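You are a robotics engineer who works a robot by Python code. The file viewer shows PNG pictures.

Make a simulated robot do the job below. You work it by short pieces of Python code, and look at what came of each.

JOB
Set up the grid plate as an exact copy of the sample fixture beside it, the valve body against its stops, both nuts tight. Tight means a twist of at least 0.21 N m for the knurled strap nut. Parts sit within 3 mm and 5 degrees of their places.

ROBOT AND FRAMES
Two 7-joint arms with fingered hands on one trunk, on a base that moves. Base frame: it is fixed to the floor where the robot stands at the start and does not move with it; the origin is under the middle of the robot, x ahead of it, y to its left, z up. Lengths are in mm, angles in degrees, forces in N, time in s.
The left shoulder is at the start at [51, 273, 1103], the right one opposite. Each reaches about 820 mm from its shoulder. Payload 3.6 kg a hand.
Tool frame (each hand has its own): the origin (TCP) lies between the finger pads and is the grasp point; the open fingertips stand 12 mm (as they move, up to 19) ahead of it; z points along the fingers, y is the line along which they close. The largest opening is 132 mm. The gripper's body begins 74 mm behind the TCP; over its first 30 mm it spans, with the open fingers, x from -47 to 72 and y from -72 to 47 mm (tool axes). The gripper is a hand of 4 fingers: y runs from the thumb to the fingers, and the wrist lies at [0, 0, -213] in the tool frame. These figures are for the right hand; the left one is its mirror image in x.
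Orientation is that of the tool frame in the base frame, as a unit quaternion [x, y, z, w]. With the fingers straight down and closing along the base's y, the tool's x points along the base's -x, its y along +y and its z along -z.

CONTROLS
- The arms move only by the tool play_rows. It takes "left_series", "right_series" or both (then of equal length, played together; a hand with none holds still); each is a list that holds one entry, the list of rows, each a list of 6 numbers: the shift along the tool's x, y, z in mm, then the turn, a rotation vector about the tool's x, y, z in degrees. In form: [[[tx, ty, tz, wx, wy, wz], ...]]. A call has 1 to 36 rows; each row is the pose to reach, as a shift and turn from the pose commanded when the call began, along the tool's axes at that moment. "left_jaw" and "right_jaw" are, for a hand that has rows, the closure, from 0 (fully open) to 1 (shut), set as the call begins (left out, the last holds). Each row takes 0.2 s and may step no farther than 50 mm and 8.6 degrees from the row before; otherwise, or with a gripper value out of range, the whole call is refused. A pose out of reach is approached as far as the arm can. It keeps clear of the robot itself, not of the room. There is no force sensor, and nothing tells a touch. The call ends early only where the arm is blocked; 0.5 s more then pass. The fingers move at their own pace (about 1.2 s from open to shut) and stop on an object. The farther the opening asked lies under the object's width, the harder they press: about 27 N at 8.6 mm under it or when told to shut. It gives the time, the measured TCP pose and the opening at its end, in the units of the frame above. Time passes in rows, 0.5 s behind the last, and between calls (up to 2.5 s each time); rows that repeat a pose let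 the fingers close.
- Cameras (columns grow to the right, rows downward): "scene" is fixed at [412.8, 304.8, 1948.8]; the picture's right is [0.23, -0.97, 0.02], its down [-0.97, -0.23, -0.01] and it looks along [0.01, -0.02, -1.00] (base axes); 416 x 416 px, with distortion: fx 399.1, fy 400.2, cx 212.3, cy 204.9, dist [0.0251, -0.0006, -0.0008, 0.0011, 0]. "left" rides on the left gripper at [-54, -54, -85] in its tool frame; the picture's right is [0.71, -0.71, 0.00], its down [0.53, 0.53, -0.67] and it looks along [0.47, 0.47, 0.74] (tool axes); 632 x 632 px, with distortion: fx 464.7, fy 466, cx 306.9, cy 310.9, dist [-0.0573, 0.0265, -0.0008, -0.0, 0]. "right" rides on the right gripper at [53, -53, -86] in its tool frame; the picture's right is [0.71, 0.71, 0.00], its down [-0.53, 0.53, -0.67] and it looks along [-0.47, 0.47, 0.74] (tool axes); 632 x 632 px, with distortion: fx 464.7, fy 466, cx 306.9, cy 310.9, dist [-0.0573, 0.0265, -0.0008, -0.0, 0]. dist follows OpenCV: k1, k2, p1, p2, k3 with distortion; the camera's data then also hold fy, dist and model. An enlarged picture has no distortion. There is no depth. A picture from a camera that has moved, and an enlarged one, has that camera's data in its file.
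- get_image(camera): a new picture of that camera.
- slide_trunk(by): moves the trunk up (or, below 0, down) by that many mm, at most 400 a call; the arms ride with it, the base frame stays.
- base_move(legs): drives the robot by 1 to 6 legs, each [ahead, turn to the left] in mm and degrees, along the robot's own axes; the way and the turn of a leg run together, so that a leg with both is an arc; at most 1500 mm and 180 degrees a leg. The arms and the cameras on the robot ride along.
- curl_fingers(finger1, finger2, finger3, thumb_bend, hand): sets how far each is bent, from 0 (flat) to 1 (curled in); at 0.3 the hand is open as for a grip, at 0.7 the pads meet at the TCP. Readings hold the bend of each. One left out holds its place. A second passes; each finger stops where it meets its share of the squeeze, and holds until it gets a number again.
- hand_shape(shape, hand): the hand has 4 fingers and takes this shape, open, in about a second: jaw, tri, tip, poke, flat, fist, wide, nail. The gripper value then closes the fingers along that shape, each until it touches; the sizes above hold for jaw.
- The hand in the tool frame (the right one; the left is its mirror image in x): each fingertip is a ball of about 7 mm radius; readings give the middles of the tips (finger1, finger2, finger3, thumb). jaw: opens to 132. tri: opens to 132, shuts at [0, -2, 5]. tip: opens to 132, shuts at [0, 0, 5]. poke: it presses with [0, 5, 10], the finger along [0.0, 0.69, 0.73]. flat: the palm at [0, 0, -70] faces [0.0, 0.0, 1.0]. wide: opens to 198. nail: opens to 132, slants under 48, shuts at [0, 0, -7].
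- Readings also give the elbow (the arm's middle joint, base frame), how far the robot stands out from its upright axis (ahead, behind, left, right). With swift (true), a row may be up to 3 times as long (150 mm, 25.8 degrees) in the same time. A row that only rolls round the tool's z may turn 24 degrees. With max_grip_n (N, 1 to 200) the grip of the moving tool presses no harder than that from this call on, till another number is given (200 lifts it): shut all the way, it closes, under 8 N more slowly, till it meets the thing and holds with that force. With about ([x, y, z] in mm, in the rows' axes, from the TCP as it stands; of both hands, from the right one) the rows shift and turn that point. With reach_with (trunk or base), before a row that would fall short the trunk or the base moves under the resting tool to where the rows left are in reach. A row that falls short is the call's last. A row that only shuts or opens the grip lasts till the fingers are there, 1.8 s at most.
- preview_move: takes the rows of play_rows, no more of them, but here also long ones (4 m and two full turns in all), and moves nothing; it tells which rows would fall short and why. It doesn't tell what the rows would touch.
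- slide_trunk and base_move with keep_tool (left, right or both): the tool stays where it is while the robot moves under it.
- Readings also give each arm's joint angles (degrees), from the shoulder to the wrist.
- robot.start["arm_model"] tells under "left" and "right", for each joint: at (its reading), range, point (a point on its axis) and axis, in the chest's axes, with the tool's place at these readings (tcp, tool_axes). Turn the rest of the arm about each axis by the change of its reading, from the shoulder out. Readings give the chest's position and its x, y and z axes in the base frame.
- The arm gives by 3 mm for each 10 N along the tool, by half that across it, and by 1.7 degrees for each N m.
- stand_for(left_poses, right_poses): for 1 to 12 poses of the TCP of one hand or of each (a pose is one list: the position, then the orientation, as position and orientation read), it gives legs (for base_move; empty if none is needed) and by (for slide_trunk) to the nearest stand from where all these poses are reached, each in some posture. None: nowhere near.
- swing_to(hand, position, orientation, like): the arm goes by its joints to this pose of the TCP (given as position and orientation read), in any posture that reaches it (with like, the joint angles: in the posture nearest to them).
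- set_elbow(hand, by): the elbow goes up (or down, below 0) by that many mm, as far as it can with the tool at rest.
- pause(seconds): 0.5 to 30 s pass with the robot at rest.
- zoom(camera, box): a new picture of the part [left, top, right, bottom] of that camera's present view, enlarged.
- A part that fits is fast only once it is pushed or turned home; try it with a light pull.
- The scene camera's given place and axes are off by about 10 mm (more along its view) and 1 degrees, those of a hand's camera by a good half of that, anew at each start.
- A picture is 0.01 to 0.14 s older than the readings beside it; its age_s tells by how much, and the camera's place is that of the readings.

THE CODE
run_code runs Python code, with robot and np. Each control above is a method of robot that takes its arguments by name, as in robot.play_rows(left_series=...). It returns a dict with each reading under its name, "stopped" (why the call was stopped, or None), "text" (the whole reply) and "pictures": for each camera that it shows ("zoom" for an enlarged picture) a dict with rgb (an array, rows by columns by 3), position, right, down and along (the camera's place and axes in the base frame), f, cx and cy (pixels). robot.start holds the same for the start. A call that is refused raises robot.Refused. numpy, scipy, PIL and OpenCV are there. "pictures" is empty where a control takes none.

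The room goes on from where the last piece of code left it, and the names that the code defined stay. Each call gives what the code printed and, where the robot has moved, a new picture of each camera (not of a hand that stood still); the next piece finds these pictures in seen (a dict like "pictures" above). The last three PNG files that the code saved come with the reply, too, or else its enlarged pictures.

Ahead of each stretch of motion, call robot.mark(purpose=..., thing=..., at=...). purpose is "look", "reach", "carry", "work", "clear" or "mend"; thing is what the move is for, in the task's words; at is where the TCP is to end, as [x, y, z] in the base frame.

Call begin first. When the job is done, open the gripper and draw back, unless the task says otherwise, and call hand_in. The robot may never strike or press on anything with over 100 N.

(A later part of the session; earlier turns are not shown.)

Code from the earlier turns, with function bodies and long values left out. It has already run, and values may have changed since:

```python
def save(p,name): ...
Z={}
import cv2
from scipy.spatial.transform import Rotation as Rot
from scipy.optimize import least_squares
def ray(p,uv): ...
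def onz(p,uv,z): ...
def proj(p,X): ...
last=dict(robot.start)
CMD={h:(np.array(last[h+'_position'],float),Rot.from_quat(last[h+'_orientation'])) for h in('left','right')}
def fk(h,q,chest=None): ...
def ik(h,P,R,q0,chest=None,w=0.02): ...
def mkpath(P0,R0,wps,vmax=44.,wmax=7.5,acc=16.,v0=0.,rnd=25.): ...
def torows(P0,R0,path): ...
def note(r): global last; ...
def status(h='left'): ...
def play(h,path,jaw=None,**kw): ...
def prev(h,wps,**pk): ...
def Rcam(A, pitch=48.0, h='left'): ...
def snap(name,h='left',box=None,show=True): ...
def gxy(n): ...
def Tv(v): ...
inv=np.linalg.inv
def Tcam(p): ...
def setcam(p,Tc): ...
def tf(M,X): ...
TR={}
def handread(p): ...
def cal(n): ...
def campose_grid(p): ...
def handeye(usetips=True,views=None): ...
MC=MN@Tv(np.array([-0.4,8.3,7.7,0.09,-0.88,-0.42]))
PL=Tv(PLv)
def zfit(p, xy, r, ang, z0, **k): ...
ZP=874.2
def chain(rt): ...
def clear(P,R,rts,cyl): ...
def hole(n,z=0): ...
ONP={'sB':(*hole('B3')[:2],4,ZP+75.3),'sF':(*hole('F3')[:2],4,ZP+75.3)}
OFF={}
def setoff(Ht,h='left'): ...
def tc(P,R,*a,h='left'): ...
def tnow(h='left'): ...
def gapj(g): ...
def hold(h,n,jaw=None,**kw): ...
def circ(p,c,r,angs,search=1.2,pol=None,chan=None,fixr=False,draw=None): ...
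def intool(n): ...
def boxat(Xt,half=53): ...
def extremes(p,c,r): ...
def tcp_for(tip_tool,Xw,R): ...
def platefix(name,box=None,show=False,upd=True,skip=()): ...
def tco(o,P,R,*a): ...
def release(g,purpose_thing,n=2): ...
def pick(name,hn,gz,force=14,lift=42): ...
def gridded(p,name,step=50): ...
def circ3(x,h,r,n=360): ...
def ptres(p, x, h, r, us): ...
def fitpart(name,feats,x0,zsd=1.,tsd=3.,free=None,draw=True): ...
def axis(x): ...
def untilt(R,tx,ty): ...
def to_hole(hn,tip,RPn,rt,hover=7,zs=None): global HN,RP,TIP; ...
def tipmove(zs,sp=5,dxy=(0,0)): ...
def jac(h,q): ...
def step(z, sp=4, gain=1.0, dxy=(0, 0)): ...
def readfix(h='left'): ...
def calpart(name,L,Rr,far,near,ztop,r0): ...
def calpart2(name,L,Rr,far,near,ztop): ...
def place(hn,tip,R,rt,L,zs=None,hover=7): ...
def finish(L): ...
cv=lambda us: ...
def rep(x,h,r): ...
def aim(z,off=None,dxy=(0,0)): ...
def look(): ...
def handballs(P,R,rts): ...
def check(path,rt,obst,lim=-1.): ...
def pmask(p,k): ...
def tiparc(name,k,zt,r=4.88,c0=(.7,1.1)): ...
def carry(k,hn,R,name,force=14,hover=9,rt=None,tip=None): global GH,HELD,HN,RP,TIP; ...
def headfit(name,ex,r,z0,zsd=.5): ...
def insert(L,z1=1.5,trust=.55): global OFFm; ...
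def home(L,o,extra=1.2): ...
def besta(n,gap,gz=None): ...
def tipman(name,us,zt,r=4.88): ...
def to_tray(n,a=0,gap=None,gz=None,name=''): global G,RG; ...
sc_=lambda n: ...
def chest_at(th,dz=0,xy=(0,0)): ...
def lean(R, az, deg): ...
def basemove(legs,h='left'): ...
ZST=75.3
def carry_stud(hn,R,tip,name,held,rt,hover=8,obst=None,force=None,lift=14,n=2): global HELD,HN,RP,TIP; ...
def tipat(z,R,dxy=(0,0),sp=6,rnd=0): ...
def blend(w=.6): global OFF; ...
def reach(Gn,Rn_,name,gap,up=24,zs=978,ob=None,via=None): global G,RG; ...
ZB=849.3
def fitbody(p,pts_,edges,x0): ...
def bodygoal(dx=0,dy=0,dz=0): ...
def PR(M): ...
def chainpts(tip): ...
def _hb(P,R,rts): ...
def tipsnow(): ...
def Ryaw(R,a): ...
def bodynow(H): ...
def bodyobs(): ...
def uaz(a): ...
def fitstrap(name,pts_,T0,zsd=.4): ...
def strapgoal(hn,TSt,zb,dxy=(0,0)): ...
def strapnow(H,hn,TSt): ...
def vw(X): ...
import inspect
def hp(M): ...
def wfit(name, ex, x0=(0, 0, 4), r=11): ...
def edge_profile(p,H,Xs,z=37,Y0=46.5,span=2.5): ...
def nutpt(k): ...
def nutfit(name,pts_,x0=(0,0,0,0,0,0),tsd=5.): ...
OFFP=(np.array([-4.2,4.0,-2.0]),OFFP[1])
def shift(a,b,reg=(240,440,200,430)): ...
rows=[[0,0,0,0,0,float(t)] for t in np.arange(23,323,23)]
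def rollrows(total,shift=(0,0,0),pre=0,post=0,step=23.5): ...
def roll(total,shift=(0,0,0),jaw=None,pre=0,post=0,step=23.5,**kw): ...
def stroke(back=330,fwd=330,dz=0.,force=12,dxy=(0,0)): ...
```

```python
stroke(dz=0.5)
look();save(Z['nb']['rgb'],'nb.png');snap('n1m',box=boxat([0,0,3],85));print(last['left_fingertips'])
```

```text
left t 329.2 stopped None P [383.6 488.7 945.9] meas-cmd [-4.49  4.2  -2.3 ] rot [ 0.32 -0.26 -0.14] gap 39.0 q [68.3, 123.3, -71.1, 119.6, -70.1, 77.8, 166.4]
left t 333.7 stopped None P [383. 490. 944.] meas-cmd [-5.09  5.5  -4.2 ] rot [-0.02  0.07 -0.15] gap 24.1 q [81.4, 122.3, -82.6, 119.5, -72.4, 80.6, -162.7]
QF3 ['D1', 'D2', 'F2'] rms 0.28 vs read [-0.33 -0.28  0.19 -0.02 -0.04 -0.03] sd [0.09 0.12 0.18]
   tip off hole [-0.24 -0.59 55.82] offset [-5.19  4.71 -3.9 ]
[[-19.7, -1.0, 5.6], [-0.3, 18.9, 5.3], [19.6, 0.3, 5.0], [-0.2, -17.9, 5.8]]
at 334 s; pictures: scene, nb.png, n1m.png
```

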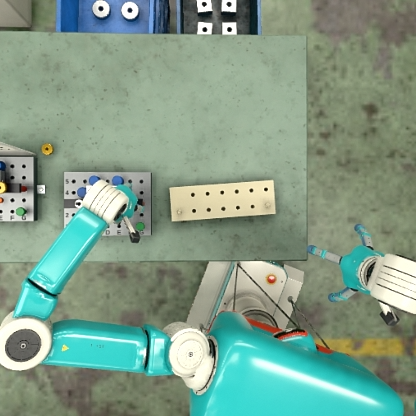

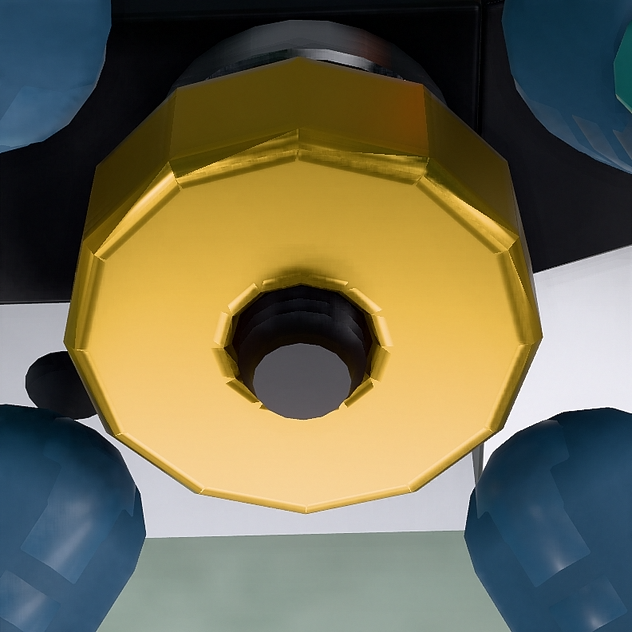

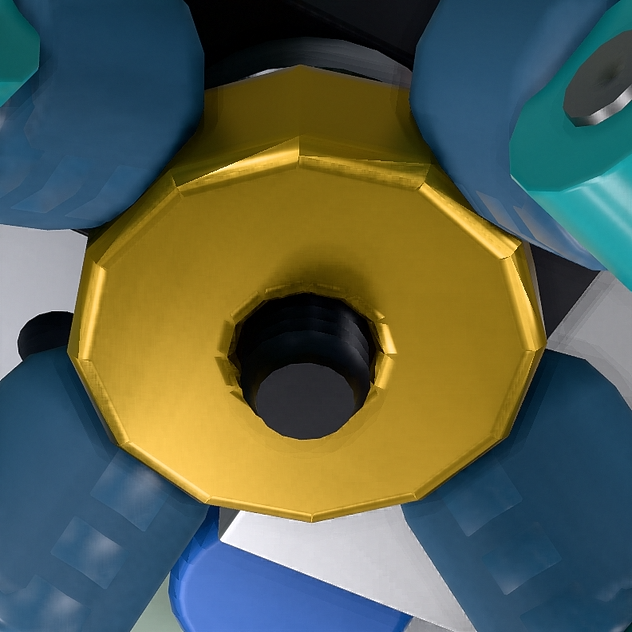

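```python
def nuth(name,pts_,stud):
    x=nutfit(name,pts_,tsd=.15);p=intool(name);TN=Tv(x)
    s=least_squares(lambda a:extremes(p,tf(TN,[0,0,-a[0]]),a[1])[:3]-stud,[3,3]);print('   stud above nut top',s.x,s.fun,'-> nut top at',ZST-s.x[0]);return x
nuth('n1j',dict(i0=(315,162),i3=(530,355),i6=(310,512),i9=(93,353),u0=(315,133),u3=(553,349),u9=(70,344),l0=(315,61)),[262,360,404])
nuth('n1k',dict(i0=(310,163),i3=(529,354),i6=(311,512),i9=(92,356),u0=(310,134),u3=(551,347),u9=(69,348),l0=(311,62)),[259,358,415])
nuth('n1l',dict(i0=(301,186),i3=(523,377),i6=(306,537),i9=(83,381),u0=(300,157),u3=(546,370),u9=(60,372),l0=(303,83)),[251,352,451])
nuth('n1m',dict(i0=(300,164),i3=(524,350),i6=(312,513),i9=(91,360),u0=(299,136),u3=(546,342),u9=(68,353),l0=(301,65)),[254,356,439])
```

```text
n1j nut [ 0.3   0.58  0.12  0.01 -0.03  0.25] rms 1.28 sd [0.18 0.17 0.32 0.14 0.15 0.15]
   stud above nut top [1.44 3.02] [0.71 0.71 0.01] -> nut top at 73.864002280283
n1k nut [ 0.38  0.78  0.28  0.01 -0.04 -0.49] rms 1.32 sd [0.19 0.17 0.34 0.14 0.15 0.15]
   stud above nut top [2.42 3.04] [1.66 1.64 0.02] -> nut top at 72.87567217123984
n1l nut [ 0.33  1.36 -1.63  0.    0.01 -0.78] rms 1.51 sd [0.17 0.17 0.3  0.14 0.14 0.17]
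   stud above nut top [3.51 3.04] [1.13 1.1  0.03] -> nut top at 71.78503296680054
n1m nut [ 0.48  1.23  0.75 -0.03 -0.02 -1.9 ] rms 1.18 sd [0.15 0.15 0.28 0.14 0.14 0.15]
   stud above nut top [4.68 3.1 ] [0.99 0.98 0.02] -> nut top at 70.62223647635517
at 334 s; pictures: none, as the robot has not moved
```

```python
stroke(dz=-0.7)
look();save(Z['nb']['rgb'],'nb.png');snap('n1n',box=boxat([0,0,3],85));print(last['left_fingertips'])
```

```text
left t 338.3 stopped None P [383.8 487.2 946.5] meas-cmd [-4.29  2.7  -1.  ] rot [ 0.2   0.2  -0.14] gap 39.9 q [68.7, 122.9, -71.5, 119.4, -70.2, 78.1, 166.6]
left t 343.2 stopped None P [383.  488.  943.3] meas-cmd [-5.09  3.5  -4.2 ] rot [-0.11 -0.17 -0.39] gap 26.7 q [83.5, 122.4, -84.7, 119.8, -73.1, 80.5, -162.7]
QF3 ['D1', 'D2', 'F2'] rms 0.33 vs read [ 0.75 -0.02 -0.38 -0.11  0.01 -0.09] sd [0.08 0.15 0.21]
   tip off hole [ 0.15  0.09 54.82] offset [-4.54  4.48 -4.21]
[[-18.1, -0.3, 5.2], [-0.4, 17.2, 5.5], [19.0, -0.3, 4.8], [0.4, -18.9, 5.7]]
at 343 s; pictures: scene, nb.png, n1n.png
```

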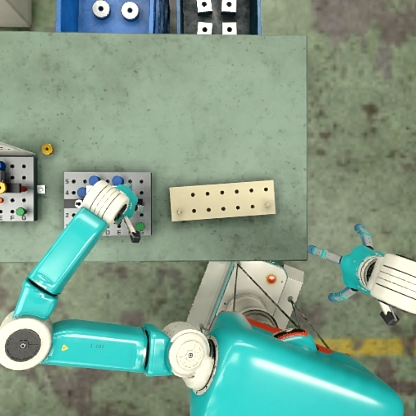

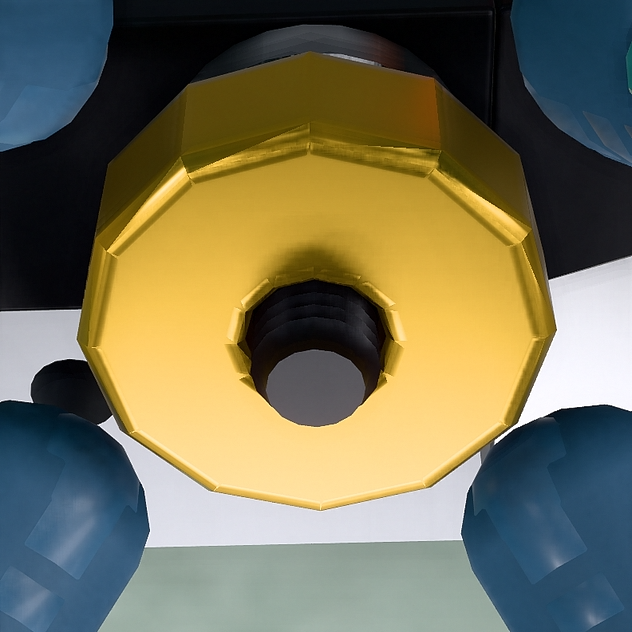

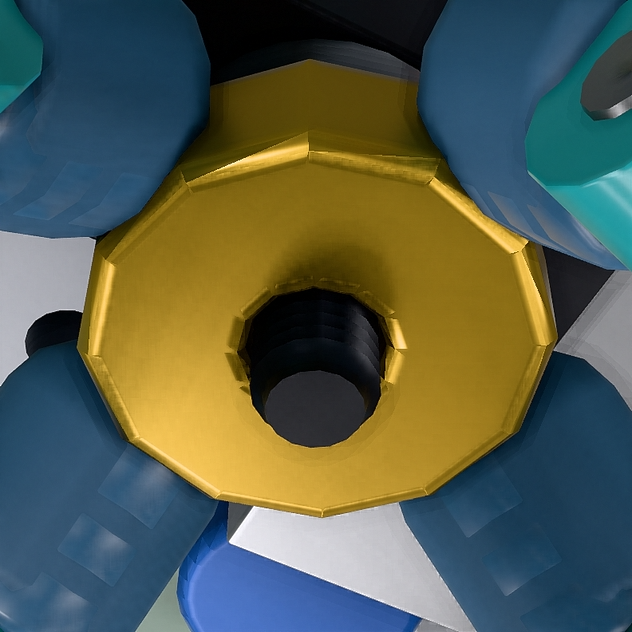

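```python
nuth('n1n',dict(i0=(309,159),i3=(534,345),i6=(323,508),i9=(101,355),u0=(308,130),u3=(557,337),u9=(78,348),l0=(310,59)),[264,368,447])
stroke(dz=-1.2)
look();save(Z['nb']['rgb'],'nb.png');snap('n1o',box=boxat([0,0,3],85));print(last['left_fingertips'])
```

```text
n1n nut [ 0.7   0.56  0.87  0.05  0.02 -2.23] rms 1.3 sd [0.16 0.15 0.29 0.15 0.14 0.16]
   stud above nut top [5.87 3.13] [0.18 0.18 0.  ] -> nut top at 69.42841757018249
left t 347.0 stopped None P [383.8 487.7 942.4] meas-cmd [-4.29  3.2  -3.9 ] rot [0.1  0.14 0.12] gap 39.3 q [66.2, 123.1, -69.6, 119.4, -69.6, 77.3, 166.6]
left t 351.4 stopped None P [382.7 489.3 943.5] meas-cmd [-5.39  4.8  -2.8 ] rot [-0.11 -0.17  0.42] gap 27.7 q [81.5, 122.6, -82.5, 119.7, -72.4, 80.5, -162.2]
QF3 ['D1', 'F2'] rms 0.06 vs read [ 0.3   0.59  0.1  -0.03 -0.01 -0.13] sd [0.11 0.16 0.21]
   tip off hole [-0.15  0.19 54.72] offset [-4.49  4.79 -3.11]
[[-18.3, 1.0, 6.0], [0.7, 18.3, 5.1], [17.7, -0.3, 4.5], [-0.1, -18.9, 4.4]]
at 351 s; pictures: scene, nb.png, n1o.png
```

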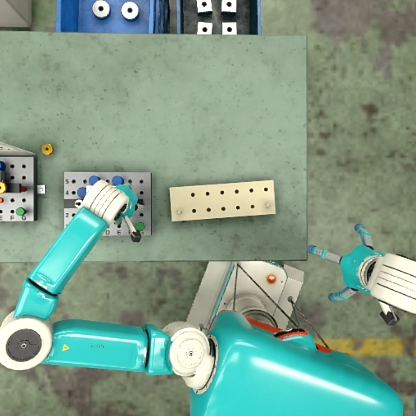

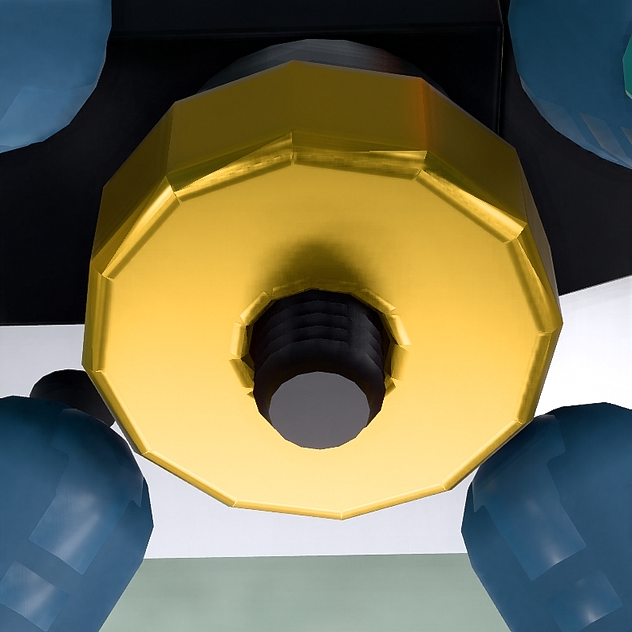

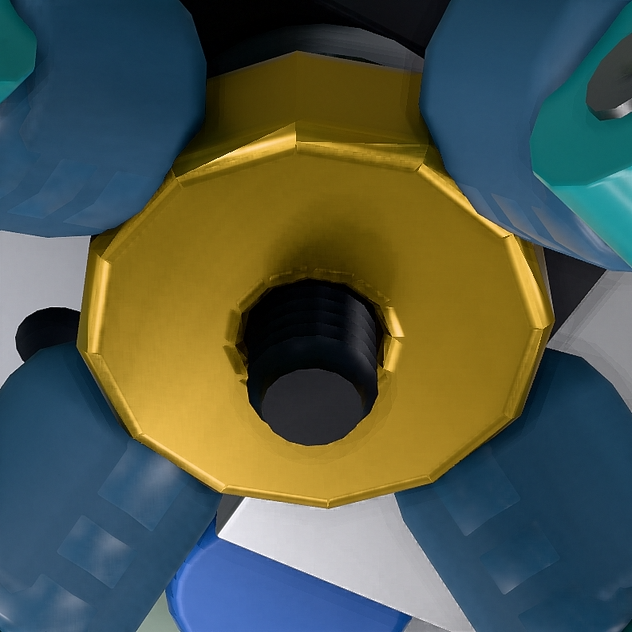

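```python
nuth('nb',dict(i0=(294,161),i3=(539,331),i6=(341,510),i9=(106,371),u0=(292,132),u3=(563,323),u9=(82,365),l0=(295,61)),[269,372,449])
nuth('n1o',dict(i0=(297,150),i3=(531,329),i6=(327,499),i9=(101,353),u0=(295,122),u3=(554,321),u9=(78,346),l0=(298,51)),[261,366,446])
snap('scD','scene',box=[60,158,156,254]);snap('n1p')
```

```text
nb nut [ 0.55  0.12  0.15  0.   -0.02 -6.64] rms 1.34 sd [0.16 0.15 0.29 0.14 0.15 0.15]
   stud above nut top [5.89 3.07] [-0.6 -0.6  0. ] -> nut top at 69.4118752971624
n1o nut [ 0.46  0.59  1.59  0.05  0.02 -4.34] rms 1.33 sd [0.15 0.15 0.28 0.15 0.14 0.15]
   stud above nut top [6.65 3.16] [-0.35 -0.35 -0.  ] -> nut top at 68.64866481668858
at 351 s; pictures: scD.png, n1p.png
```

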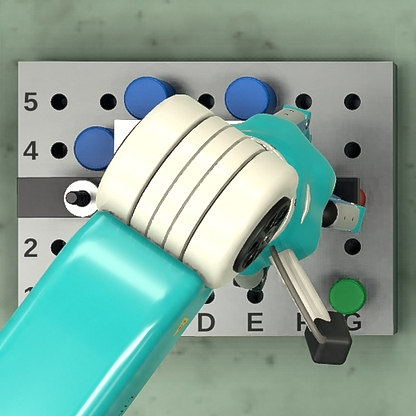

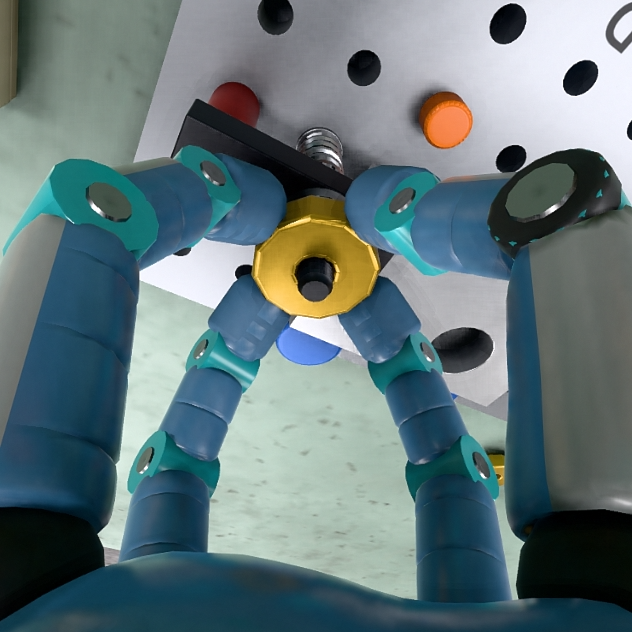

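```python
r=roll(-94,(0,0,-.5),gapj(39),pre=1)
snap('nb',box=boxat([0,0,3],85));H=platefix('Pn',upd=False,show=True)
hold('left',2,jaw=1,max_grip_n=27)
snap('n1q',box=boxat([0,0,3],85));print(last['left_fingertips'])
```

```text
left t 353.6 stopped None P [381.9 488.1 942.3] meas-cmd [-6.19  3.6  -3.5 ] rot [ 0.06 -0.13 -0.05] gap 38.5 q [77.6, 122.8, -79.4, 120.0, -72.0, 79.5, -68.6]
Pn ['A1', 'B1', 'C1', 'F4', 'F5'] rms 0.54 vs read [-0.76  0.05  0.01 -0.05 -0.04 -0.07] sd [0.07 0.07 0.09]
left t 354.9 stopped None P [382.5 487.6 941.7] meas-cmd [-5.59  3.1  -4.1 ] rot [ 0.17 -0.13 -0.16] gap 24.5 q [77.6, 122.7, -79.5, 120.0, -72.1, 79.4, -68.6]
[[-18.1, -0.8, 4.5], [-1.0, 19.3, 4.0], [16.8, 0.6, 3.9], [-0.3, -17.1, 5.5]]
at 355 s; pictures: scene, left, nb.png, Pn.png, n1q.png
```

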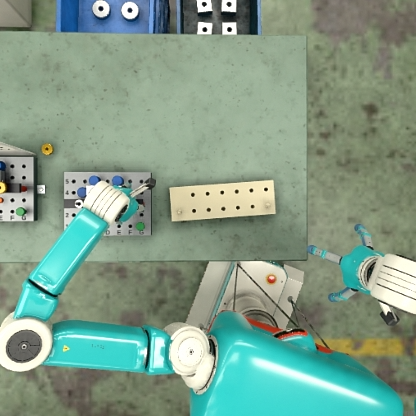

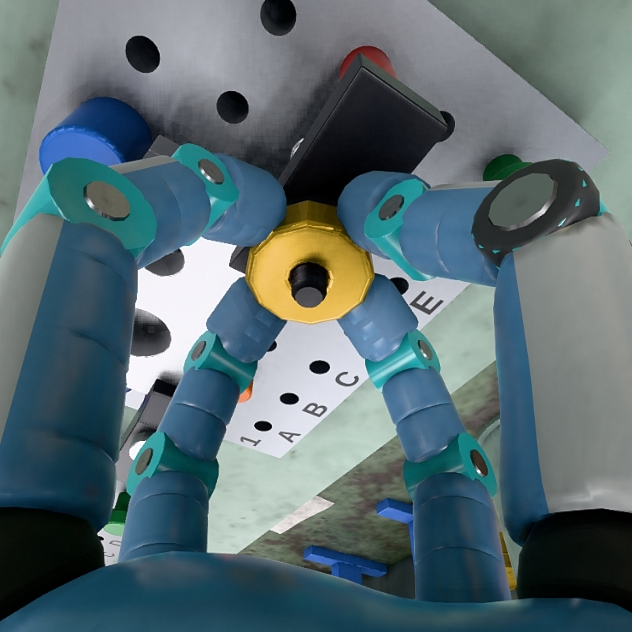

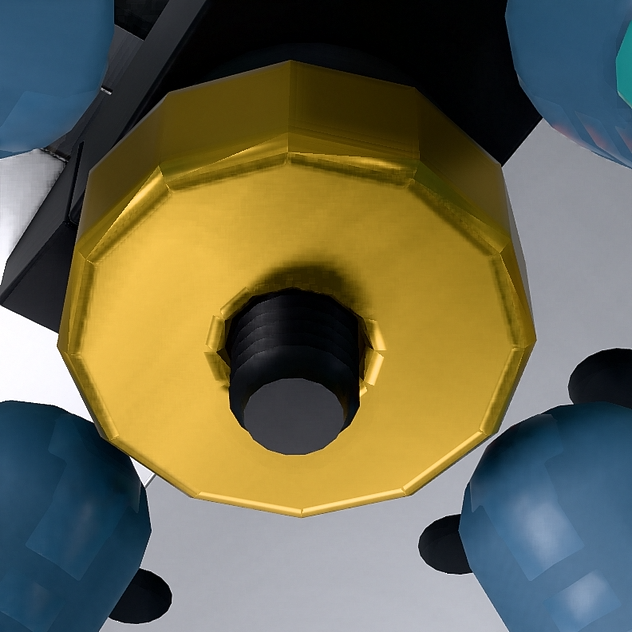

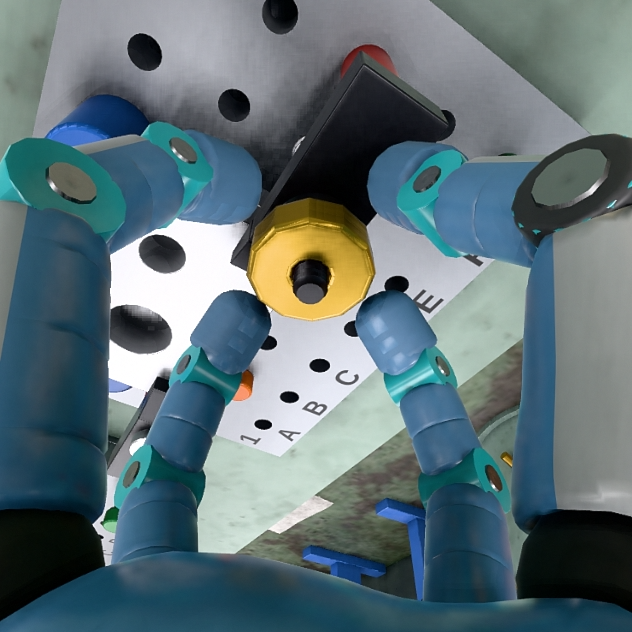

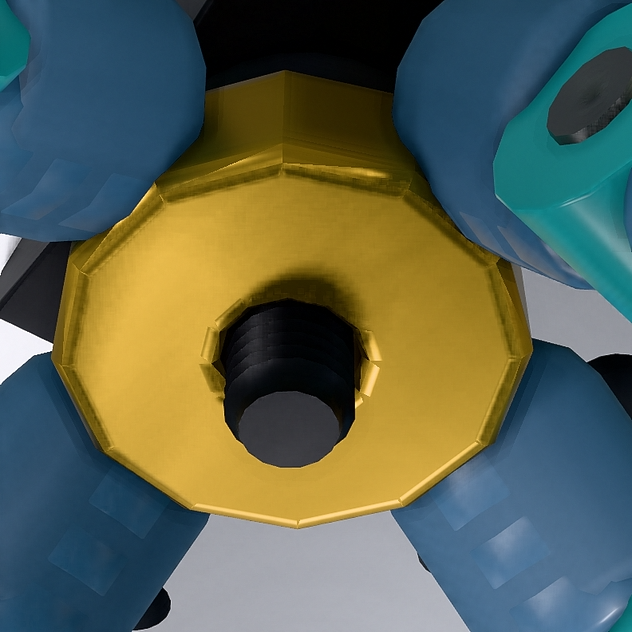

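```python
xa=nuth('n1q',dict(i0=(281,172),i3=(509,352),i6=(298,520),i9=(76,366),u0=(281,143),u3=(533,345),u9=(52,358),l0=(286,71)),[238,341,467])
roll(22,step=6)
snap('n1r',box=boxat([0,0,3],85));print(last['left_fingertips']);H=platefix('Pn2',upd=False,show=True)
```

```text
n1q nut [-0.19  1.91  0.22 -0.03 -0.02 -2.23] rms 1.56 sd [0.15 0.15 0.31 0.15 0.15 0.2 ]
   stud above nut top [6.8  3.07] [0.33 0.32 0.01] -> nut top at 68.49911720887484
left t 356.3 stopped None P [382.4 487.9 941.8] meas-cmd [-5.69  3.4  -4.  ] rot [0.08 0.1  1.33] gap 24.6 q [77.3, 122.6, -79.2, 119.9, -71.9, 79.6, -89.3]
[[-19.8, 0.6, 4.1], [-1.0, 19.3, 4.0], [16.8, 0.6, 3.9], [-0.3, -17.1, 5.5]]
Pn2 ['A1', 'A2', 'C2', 'F4', 'F5', 'G2', 'G4'] rms 0.67 vs read [-0.22 -0.06  0.17 -0.05 -0.14 -0.07] sd [0.03 0.05 0.05]
at 356 s; pictures: scene, left, n1r.png, Pn2.png
```

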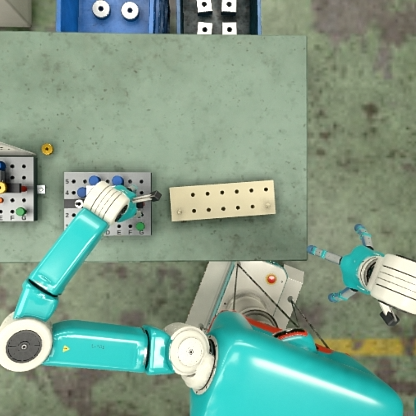

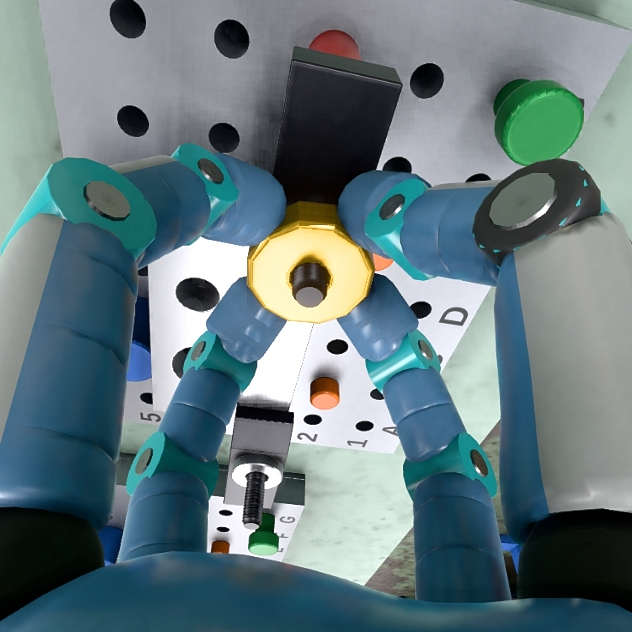

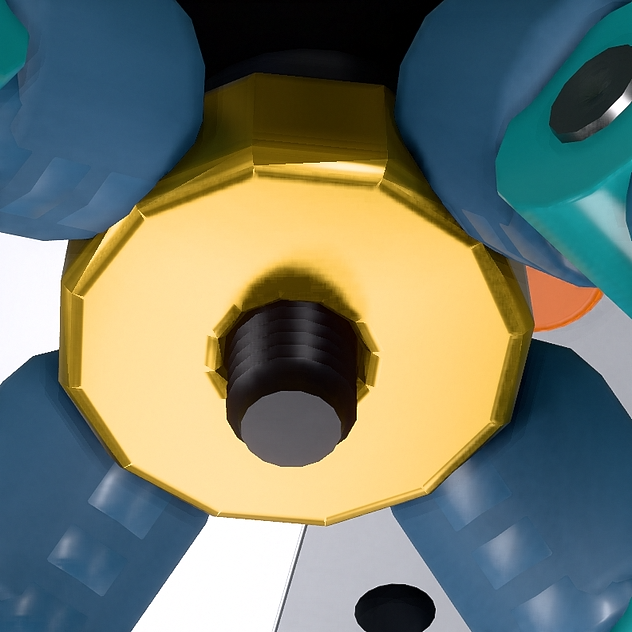

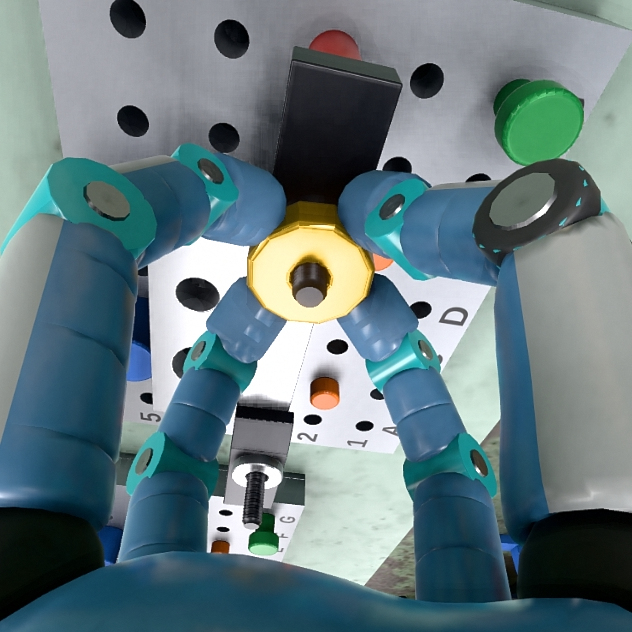

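```python
xb=nuth('n1r',dict(i0=(255,174),i3=(509,335),i6=(325,518),i9=(81,388),u0=(252,146),u3=(533,325),u9=(58,381),l0=(257,73)),[240,343,467])
snap('hl',box=[270,20,430,180]);p=setcam(Z['hl'],H@MC)
o=p['rgb'].copy()
for y in (-11.55,11.55):
    for u in proj(p,tf(PL,np.array([[X,y,49] for X in np.arange(70,99.5,1.47)]))):cv2.circle(o,(int(round(u[0])),int(round(u[1]))),1,(255,255,0),-1)
save(o,'ov.png')
```

```text
n1r nut [-0.05  1.91  0.22  0.01  0.01 -8.93] rms 1.45 sd [0.18 0.17 0.31 0.14 0.14 0.18]
   stud above nut top [6.68 3.08] [-0.18 -0.18 -0.01] -> nut top at 68.61732858802137
at 356 s; pictures: hl.png, ov.png
```

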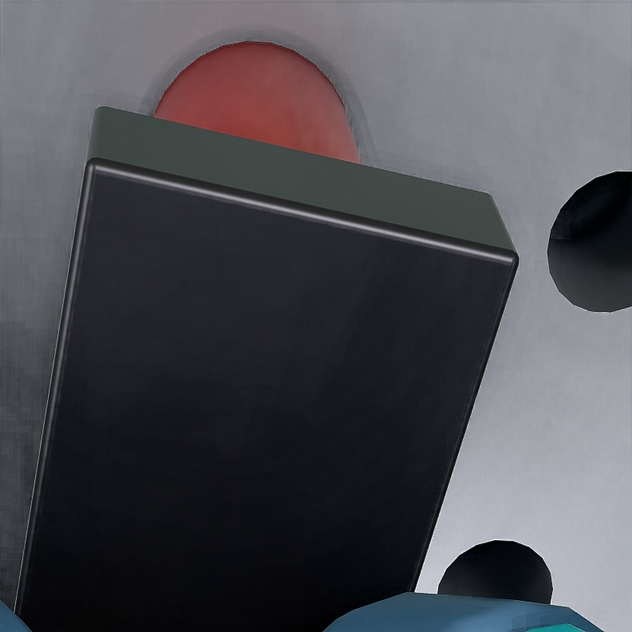

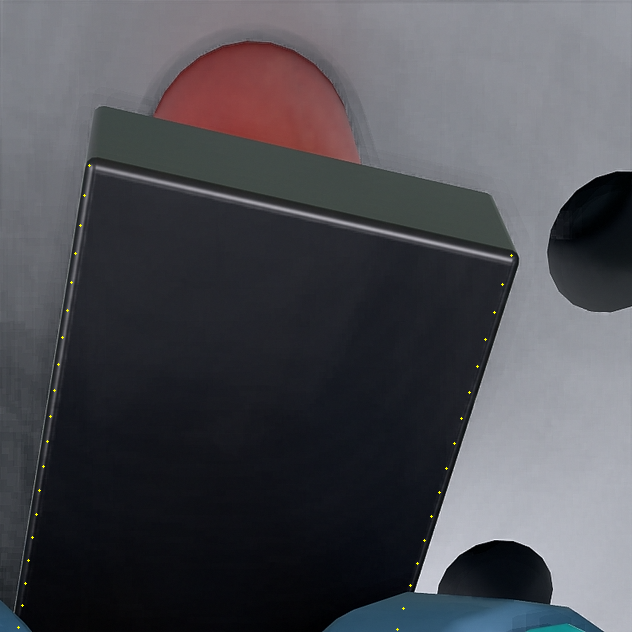

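```python
pts=np.array([[476.4,740.8,860],[447,766,900],[447,766,1000]])
for k,p in Z.items():
    if 'tcp' not in p or p['f']>600:continue
    try:q=cal(p)
    except Exception as e:continue
    C=Tcam(q) if False else None
    d=(pts-np.array(q['position']))@np.array(q['along']);u=proj(q,pts)
    ok=(d>0)&(u.min(1)>0)&(u.max(1)<632)
    if ok.sum()>=2:print(k,np.round(q['position']),u.round(0).tolist())
snap('card','scene',box=[0,110,90,200])
```

```text
L1 [ 350.  423. 1117.] [[82.0, 341.0], [105.0, 403.0], [58.0, 528.0]]
L3 [ 218.  609. 1013.] [[78.0, 158.0], [136.0, 222.0], [119.0, 391.0]]
H1 [ 434.  216. 1026.] [[115.0, 564.0], [133.0, 620.0], [98.0, 761.0]]
P1 [313. 454. 993.] [[328.0, 537.0], [388.0, 605.0], [412.0, 840.0]]
P2 [311. 456. 980.] [[329.0, 556.0], [391.0, 627.0], [418.0, 886.0]]
PC3 [365. 495. 982.] [[89.0, 334.0], [111.0, 428.0], [7.0, 630.0]]
QC3 [363. 492. 963.] [[72.0, 363.0], [95.0, 460.0], [-19.0, 680.0]]
R1 [ 342.  -25. 1258.] [[305.0, 488.0], [324.0, 516.0], [324.0, 578.0]]
g1l [363. 492. 964.] [[72.0, 363.0], [94.0, 460.0], [-19.0, 680.0]]
PE3 [392. 454. 997.] [[72.0, 477.0], [103.0, 567.0], [21.0, 820.0]]
QE3 [391. 453. 972.] [[55.0, 516.0], [87.0, 612.0], [-20.0, 929.0]]
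PB4 [ 401.  548. 1009.] [[77.0, 364.0], [115.0, 471.0], [14.0, 761.0]]
QB4 [399. 549. 985.] [[51.0, 402.0], [92.0, 521.0], [-52.0, 907.0]]
PE5 [ 422.  466. 1009.] [[307.0, 478.0], [361.0, 554.0], [376.0, 782.0]]
QE5 [423. 466. 982.] [[309.0, 518.0], [367.0, 602.0], [387.0, 877.0]]
R5 [ 415.  -73. 1257.] [[413.0, 495.0], [435.0, 520.0], [446.0, 582.0]]
R6 [ 415.  -74. 1257.] [[413.0, 495.0], [435.0, 521.0], [446.0, 582.0]]
QF3 [ 334.  446. 1028.] [[493.0, 472.0], [572.0, 525.0], [658.0, 738.0]]
n1p [ 334.  446. 1028.] [[493.0, 472.0], [572.0, 525.0], [658.0, 738.0]]
Pn2 [ 410.  429. 1027.] [[24.0, 430.0], [44.0, 515.0], [-47.0, 722.0]]
at 356 s; pictures: card.png
```

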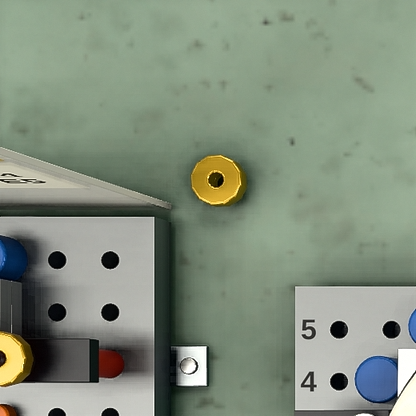

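```python
for k in ('L1','L3','R1'):save(Z[k]['rgb'],k+'.png')
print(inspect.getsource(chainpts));print(chainpts(19),chainpts(28),chainpts(73))
```

```text
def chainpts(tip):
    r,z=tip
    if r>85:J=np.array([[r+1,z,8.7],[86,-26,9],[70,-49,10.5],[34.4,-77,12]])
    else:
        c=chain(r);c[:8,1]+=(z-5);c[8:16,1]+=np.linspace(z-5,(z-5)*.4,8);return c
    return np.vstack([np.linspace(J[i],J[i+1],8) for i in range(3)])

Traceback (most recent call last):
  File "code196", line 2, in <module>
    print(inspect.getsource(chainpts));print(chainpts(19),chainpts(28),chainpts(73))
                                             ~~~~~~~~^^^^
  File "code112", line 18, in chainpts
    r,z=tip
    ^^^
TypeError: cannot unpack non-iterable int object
at 356 s; pictures: L1.png, L3.png, R1.png
```

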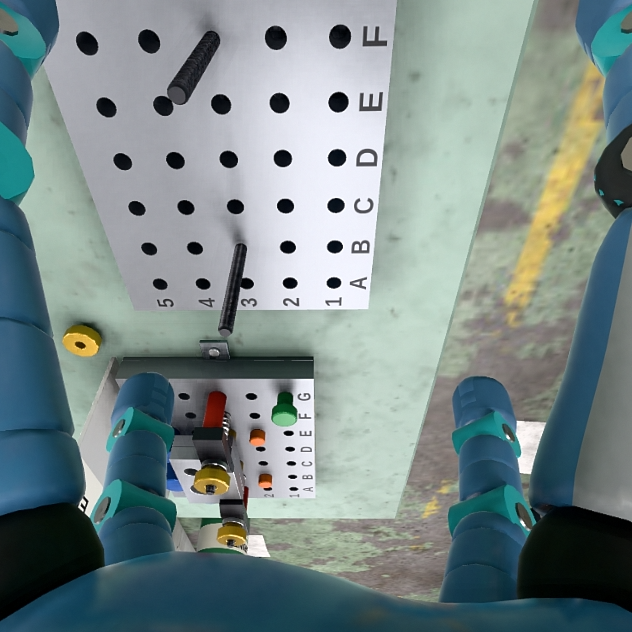

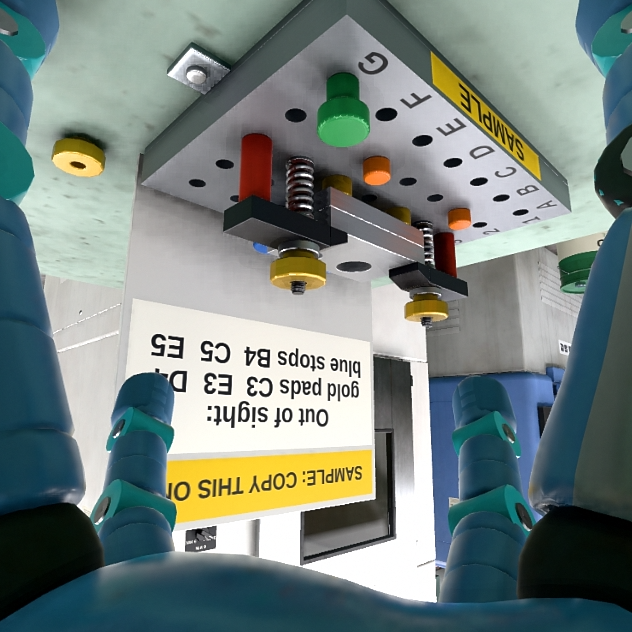

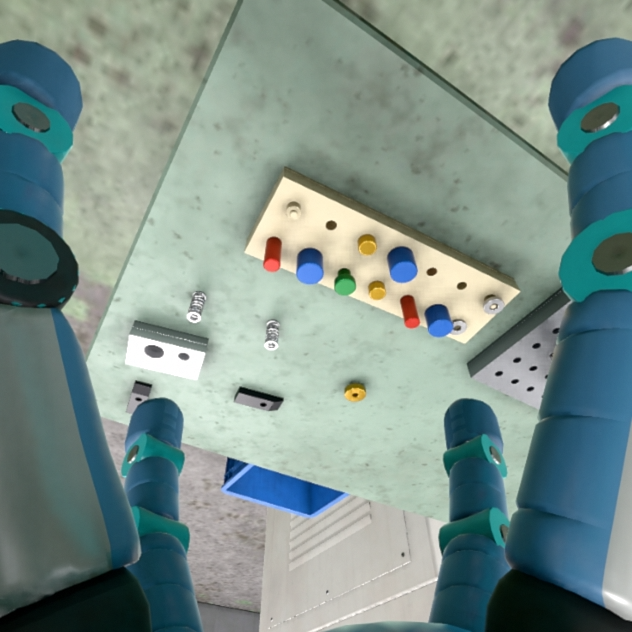

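```python
ip=lambda X:tf(inv(PL),np.ravel(X))
p=sc_('card')
for u in ((170,203),(167,209),(0,207)):print('scene',u,ip(onz(p,np.array(u),ZB)))
print('nut',ip(TR['n2']))
q=cal('L3')
def onY(p,u,Y):
    o,v=ray(p,np.array(u,float));o=ip(o);v=PL[:3,:3].T@v;return o+v*(Y-o[1])/v[1]
for u in ((139,153),(126,298),(118,385),(176,529),(376,498),(371,300)):print(u,onY(q,u,123))
for u in ((100,180),(0,147)):print('scene edge',onY(p,u,126))
# wrist size from the scene picture
p=sc_('scD');Hs=handread(Z['n1p']);Wc=tf(Hs,[0,0,-213]);print('wrist px',proj(p,Wc),'palm px',proj(p,tf(Hs,[0,0,-90])))
for u in ((100,190),(165,95),(235,125),(295,185),(215,288),(100,212)):print(u,np.ravel(onz(p,np.array(u),Wc[2]))[:2]-Wc[:2])
Pc_=tf(Hs,[0,0,-95])
for u in ((335,165),(325,225),(318,260),(300,125),(262,115)):print('palm',u,np.linalg.norm(np.ravel(onz(p,np.array(u),Pc_[2]))[:2]-Pc_[:2]))
print(chainpts((19,5))[::4],chainpts((28,5))[::4])
```

```text
scene (170, 203) [-195.77  135.99  -24.9 ]
scene (167, 209) [-197.51  132.45  -24.9 ]
scene (0, 207) [-294.16  133.43  -24.9 ]
nut [-163.95  147.81  -11.  ]
(139, 153) [-191.68  123.    -18.42]
(126, 298) [-193.24  123.     73.33]
(118, 385) [-193.5   123.    122.45]
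(176, 529) [-234.16  123.    201.76]
(376, 498) [-415.42  123.    202.98]
(371, 300) [-413.49  123.     34.23]
scene edge [-165.96  126.    137.59]
scene edge [-165.97  126.    239.2 ]
wrist px [[195.51 194.42]] palm px [[250.73 196.79]]
(100, 190) [-7.84 42.6 ]
(165, 95) [41.17 23.85]
(235, 125) [ 35.04 -10.22]
(295, 185) [ 14.46 -43.08]
(215, 288) [-39.71 -18.38]
(100, 212) [-17.62  40.3 ]
palm (335, 165) 48.048463299825414
palm (325, 225) 42.53730427699755
palm (318, 260) 49.1963389895401
palm (300, 125) 46.250956066854165
palm (262, 115) 43.53037562612113
[[ 21.     5.     8.7 ]
 [ 27.86  -1.35   8.87]
 [ 33.    -6.12   9.  ]
 [ 39.97 -21.45   9.86]
 [ 45.2  -32.94  10.5 ]
 [ 39.03 -58.12  11.36]] [[ 30.     5.     8.7 ]
 [ 35.58  -2.18   8.87]
 [ 39.77  -7.56   9.  ]
 [ 44.24 -22.68   9.86]
 [ 47.6  -34.02  10.5 ]
 [ 40.06 -58.58  11.36]]
at 356 s; pictures: none, as the robot has not moved
```

```python
def boxd(Bp,lo,hi):
    d=np.maximum(np.maximum(lo-Bp[:,:3],Bp[:,:3]-hi),0);return np.linalg.norm(d,axis=1)-Bp[:,3]
BOX={'card':([-430,131,-25],[-195,137,210]),'sample':([-430,-50,-25],[-194,131,0]),'plate':([-124,-86,-25],[120,86,0])}
def full_balls(P,R,rt,q=None):
    B=[_hb(P,R,rt)]
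    t=np.linspace(0,2*np.pi,24,endpoint=False)
    for z in (-80,-95,-110):B.append(np.c_[R.apply(np.c_[38*np.cos(t),38*np.sin(t),0*t+z])+P,0*t+6])
    B.append([[*(R.apply([0,0,z])+P),r] for z,r in ((-135,40),(-165,42),(-195,48),(-213,48))])
    if q is not None:
        pts=fk('left',q)[2];e=pts[3];w=R.apply([0,0,-213])+P
        B.append([[*(w+(e-w)*s),38] for s in np.linspace(0,1,10)])
    return np.vstack(B)
def boxclear(P,R,rt,q=None):
    B=full_balls(P,R,rt,q);Bp=np.c_[tf(inv(PL),B[:,:3]),B[:,3]]
    return {k:round(float(boxd(Bp,np.array(lo),np.array(hi)).min()),1) for k,(lo,hi) in BOX.items()}
N2=np.array([476.45,740.8,ZB+15.0])
for az in (150,155,160,165):
  for d in (28,32,36):
    b=np.radians(az-76.78);G=N2-d*np.array([np.cos(b),np.sin(b),0]);A=az-76.78+135
    q,e1,e2=ik('left',G,Rcam(A),np.array([66,110,-85,70,-70,75,-20.]))
    print(az,d,round(A),[boxclear(G,Rcam(A),r,q) for r in (d+27,40,19)],q.round(0),round(e1,1))
```

```text
150 28 208 [{'card': 7.3, 'sample': 16.5, 'plate': 10.0}, {'card': 7.3, 'sample': 20.7, 'plate': 14.6}, {'card': 7.3, 'sample': 21.8, 'plate': 20.1}] [ 61.  97. -84.  50. -62.  76. -44.] 0.0
150 32 208 [{'card': 10.8, 'sample': 18.6, 'plate': 6.7}, {'card': 10.8, 'sample': 20.6, 'plate': 12.6}, {'card': 10.8, 'sample': 23.0, 'plate': 18.2}] [ 62.  98. -84.  52. -63.  76. -43.] 0.0
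150 36 208 [{'card': 14.3, 'sample': 20.0, 'plate': 2.7}, {'card': 14.3, 'sample': 21.0, 'plate': 10.6}, {'card': 14.3, 'sample': 24.6, 'plate': 16.3}] [ 62.  98. -85.  54. -63.  75. -42.] 0.0
155 28 213 [{'card': 8.4, 'sample': 20.6, 'plate': 16.7}, {'card': 8.4, 'sample': 19.0, 'plate': 20.5}, {'card': 8.4, 'sample': 21.0, 'plate': 25.1}] [ 62.  96. -84.  50. -63.  77. -39.] 0.0
155 32 213 [{'card': 12.1, 'sample': 20.2, 'plate': 13.9}, {'card': 12.1, 'sample': 19.2, 'plate': 18.8}, {'card': 12.1, 'sample': 22.5, 'plate': 21.3}] [ 62.  97. -84.  52. -63.  76. -38.] 0.0
155 36 213 [{'card': 12.6, 'sample': 19.8, 'plate': 10.5}, {'card': 14.1, 'sample': 20.0, 'plate': 17.1}, {'card': 15.7, 'sample': 24.5, 'plate': 17.3}] [ 62.  98. -85.  54. -63.  76. -37.] 0.0
160 28 218 [{'card': 9.4, 'sample': 18.1, 'plate': 23.6}, {'card': 9.4, 'sample': 17.2, 'plate': 21.8}, {'card': 9.4, 'sample': 20.2, 'plate': 22.5}] [ 62.  96. -84.  49. -63.  77. -35.] 0.0
160 32 218 [{'card': 10.4, 'sample': 17.8, 'plate': 21.3}, {'card': 11.4, 'sample': 17.8, 'plate': 17.8}, {'card': 13.1, 'sample': 22.1, 'plate': 18.7}] [ 62.  96. -85.  51. -63.  76. -33.] 0.0
160 36 218 [{'card': 10.8, 'sample': 17.5, 'plate': 18.6}, {'card': 12.9, 'sample': 18.9, 'plate': 13.8}, {'card': 15.9, 'sample': 24.2, 'plate': 14.9}] [ 63.  97. -85.  53. -63.  76. -32.] 0.0
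165 28 223 [{'card': 8.0, 'sample': 15.6, 'plate': 18.9}, {'card': 8.5, 'sample': 15.4, 'plate': 17.6}, {'card': 10.2, 'sample': 19.5, 'plate': 20.2}] [ 62.  95. -84.  48. -63.  77. -30.] 0.0
165 32 223 [{'card': 8.3, 'sample': 15.4, 'plate': 15.7}, {'card': 9.8, 'sample': 16.4, 'plate': 13.6}, {'card': 12.7, 'sample': 21.6, 'plate': 16.7}] [ 63.  96. -85.  50. -63.  77. -29.] 0.0
165 36 223 [{'card': 9.0, 'sample': 15.2, 'plate': 12.5}, {'card': 11.8, 'sample': 17.9, 'plate': 9.6}, {'card': 15.3, 'sample': 23.9, 'plate': 13.4}] [ 63.  96. -85.  52. -63.  76. -28.] 0.0
at 356 s; pictures: none, as the robot has not moved
```

```python
w=tf(PL,gxy('F3'));ONP['nF']=(w[0],w[1],15,ZP+68.6)
az=156;b=np.radians(az-76.78);ub=np.array([np.cos(b),np.sin(b),0]);G=N2-33*ub;A2=az-76.78+135;RG=Rcam(A2)
OFFP=(np.array([-4.6,4.2,-2.6]),OFFP[1]);OFF['left']=OFFP
OFF2=(np.array([-3.2,3.8,-2.2]),OFFP[1])
release(40,'first knurled strap nut',n=1)
Pn,Rn=tnow();Hv=G-15*ub+[0,0,52]
wp=[tc(np.r_[Pn[:2],962],Rn,20,0),tc(np.r_[Pn[:2],985],Rn,None,12),tco(OFF2,np.r_[(G-45*ub)[:2],982],Rcam(A2-6),None,30),tco(OFF2,Hv,RG,30)]
path=mkpath(*CMD['left'],wp)
q=np.array(last['left_joint angles'])
for i,(P_,R_) in enumerate(path):
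    q,_,_=ik('left',P_,R_,q);rt=27 if i<10 else 60
    print(tf(inv(PL),P_+OFF2[0]).round(0),boxclear(P_+OFF2[0],R_,rt,q),clear(P_+OFF2[0],R_,rt,ONP))
prev('left',wp)
```

```text
left t 357.4 stopped None P [383.9 488.6 943.3] meas-cmd [-4.19  4.1  -2.5 ] rot [0.19 0.08 0.16] gap 38.7 q [77.5, 122.5, -79.0, 119.7, -71.9, 79.8, -90.4]
[61.  1. 82.] {'card': 229.8, 'sample': 231.2, 'plate': 68.0} (6.4, 'nF')
[ 61.   1. 104.] {'card': 229.7, 'sample': 240.1, 'plate': 90.0} (24.0, 'nF')
[ 53.   7. 111.] {'card': 219.4, 'sample': 234.9, 'plate': 97.3} (25.7, 'sF')
[ 41.  16. 111.] {'card': 205.2, 'sample': 222.8, 'plate': 97.0} (22.2, 'sF')
[ 30.  24. 111.] {'card': 191.8, 'sample': 211.4, 'plate': 96.8} (24.0, 'sF')
[ 18.  33. 110.] {'card': 179.1, 'sample': 200.8, 'plate': 96.5} (31.5, 'nF')
[  7.  42. 110.] {'card': 167.2, 'sample': 190.8, 'plate': 96.3} (40.1, 'nF')
[ -5.  50. 110.] {'card': 156.0, 'sample': 181.5, 'plate': 96.0} (49.6, 'sB')
[-16.  59. 109.] {'card': 145.4, 'sample': 173.0, 'plate': 95.8} (49.9, 'sB')
[-28.  68. 109.] {'card': 134.7, 'sample': 164.8, 'plate': 95.5} (52.5, 'sB')
[-40.  76. 109.] {'card': 118.7, 'sample': 135.0, 'plate': 95.2} (48.1, 'sB')
[-51.  85. 109.] {'card': 100.5, 'sample': 129.7, 'plate': 95.0} (49.9, 'sB')
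[-63.  94. 108.] {'card': 82.8, 'sample': 125.1, 'plate': 94.7} (54.6, 'sB')
[-74. 102. 108.] {'card': 66.0, 'sample': 118.5, 'plate': 94.5} (59.1, 'body13')
[-86. 111. 108.] {'card': 50.1, 'sample': 109.8, 'plate': 94.1} (63.2, 'body03')
[-96. 117.  97.] {'card': 37.6, 'sample': 94.8, 'plate': 83.5} (59.1, 'bodyc-4343')
[-106.  122.   75.] {'card': 27.3, 'sample': 70.8, 'plate': 61.8} (43.2, 'C5')
[-116.  126.   52.] {'card': 19.1, 'sample': 47.6, 'plate': 40.7} (33.8, 'C5')
[-120.  128.   42.] {'card': 16.0, 'sample': 38.0, 'plate': 32.2} (34.0, 'C5')
19 rows; every row is in reach
left fingertips at the last pose, as now bent (base frame): [[471.0, 719.0, 911.0], [440.0, 699.0, 911.0], [461.0, 667.0, 911.0], [491.0, 689.0, 911.0]]
at 357 s; pictures: scene, left
```

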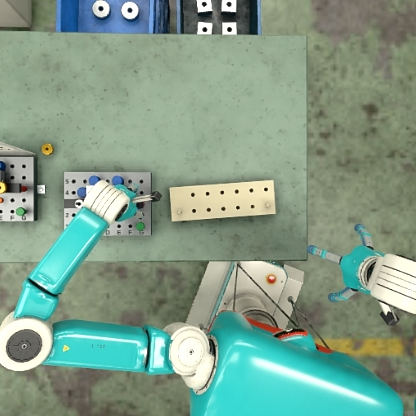

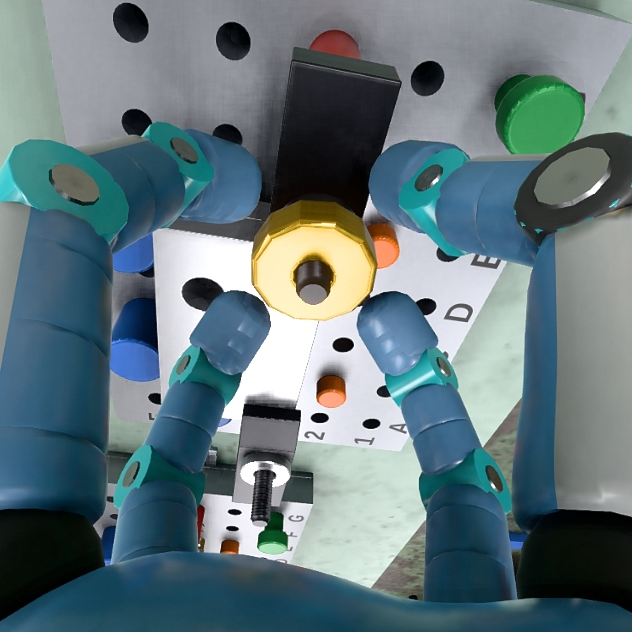

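```python
robot.mark(purpose='reach',thing='second knurled strap nut',at=[float(v) for v in G])
play('left',path,gapj(106))
OFF['left']=OFF2
H=platefix('P2n',upd=False,show=True)
if H is None:H=readfix()
setoff(H);print(H[:3,3]-Hv,last['left_fingertips'],last['left_elbow'])
snap('scE','scene',box=[0,100,120,220])
```

```text
left t 361.6 stopped None P [466.3 693.4 916. ] meas-cmd [-4.37  3.55 -2.5 ] rot [-0.02  0.08 -0.19] gap 104.6 q [70.2, 102.4, -84.9, 58.9, -66.6, 81.9, -32.8]
P2n ['A4', 'A5', 'B5'] rms 0.07 vs read [-0.22 -0.94  0.27 -0.03 -0.02 -0.04] sd [0.12 0.1  0.17]
offset [-3.21  3.67 -2.64] [ 0.01  0.09 -0.1 ]
[-0.01 -0.13 -0.44] [[-59.5, 0.0, 4.9], [0.1, 58.5, 6.3], [60.2, -0.5, 5.4], [-0.2, -59.1, 6.4]] [209.4, 562.2, 1162.6]
at 362 s; pictures: scene, left, P2n.png, scE.png
```

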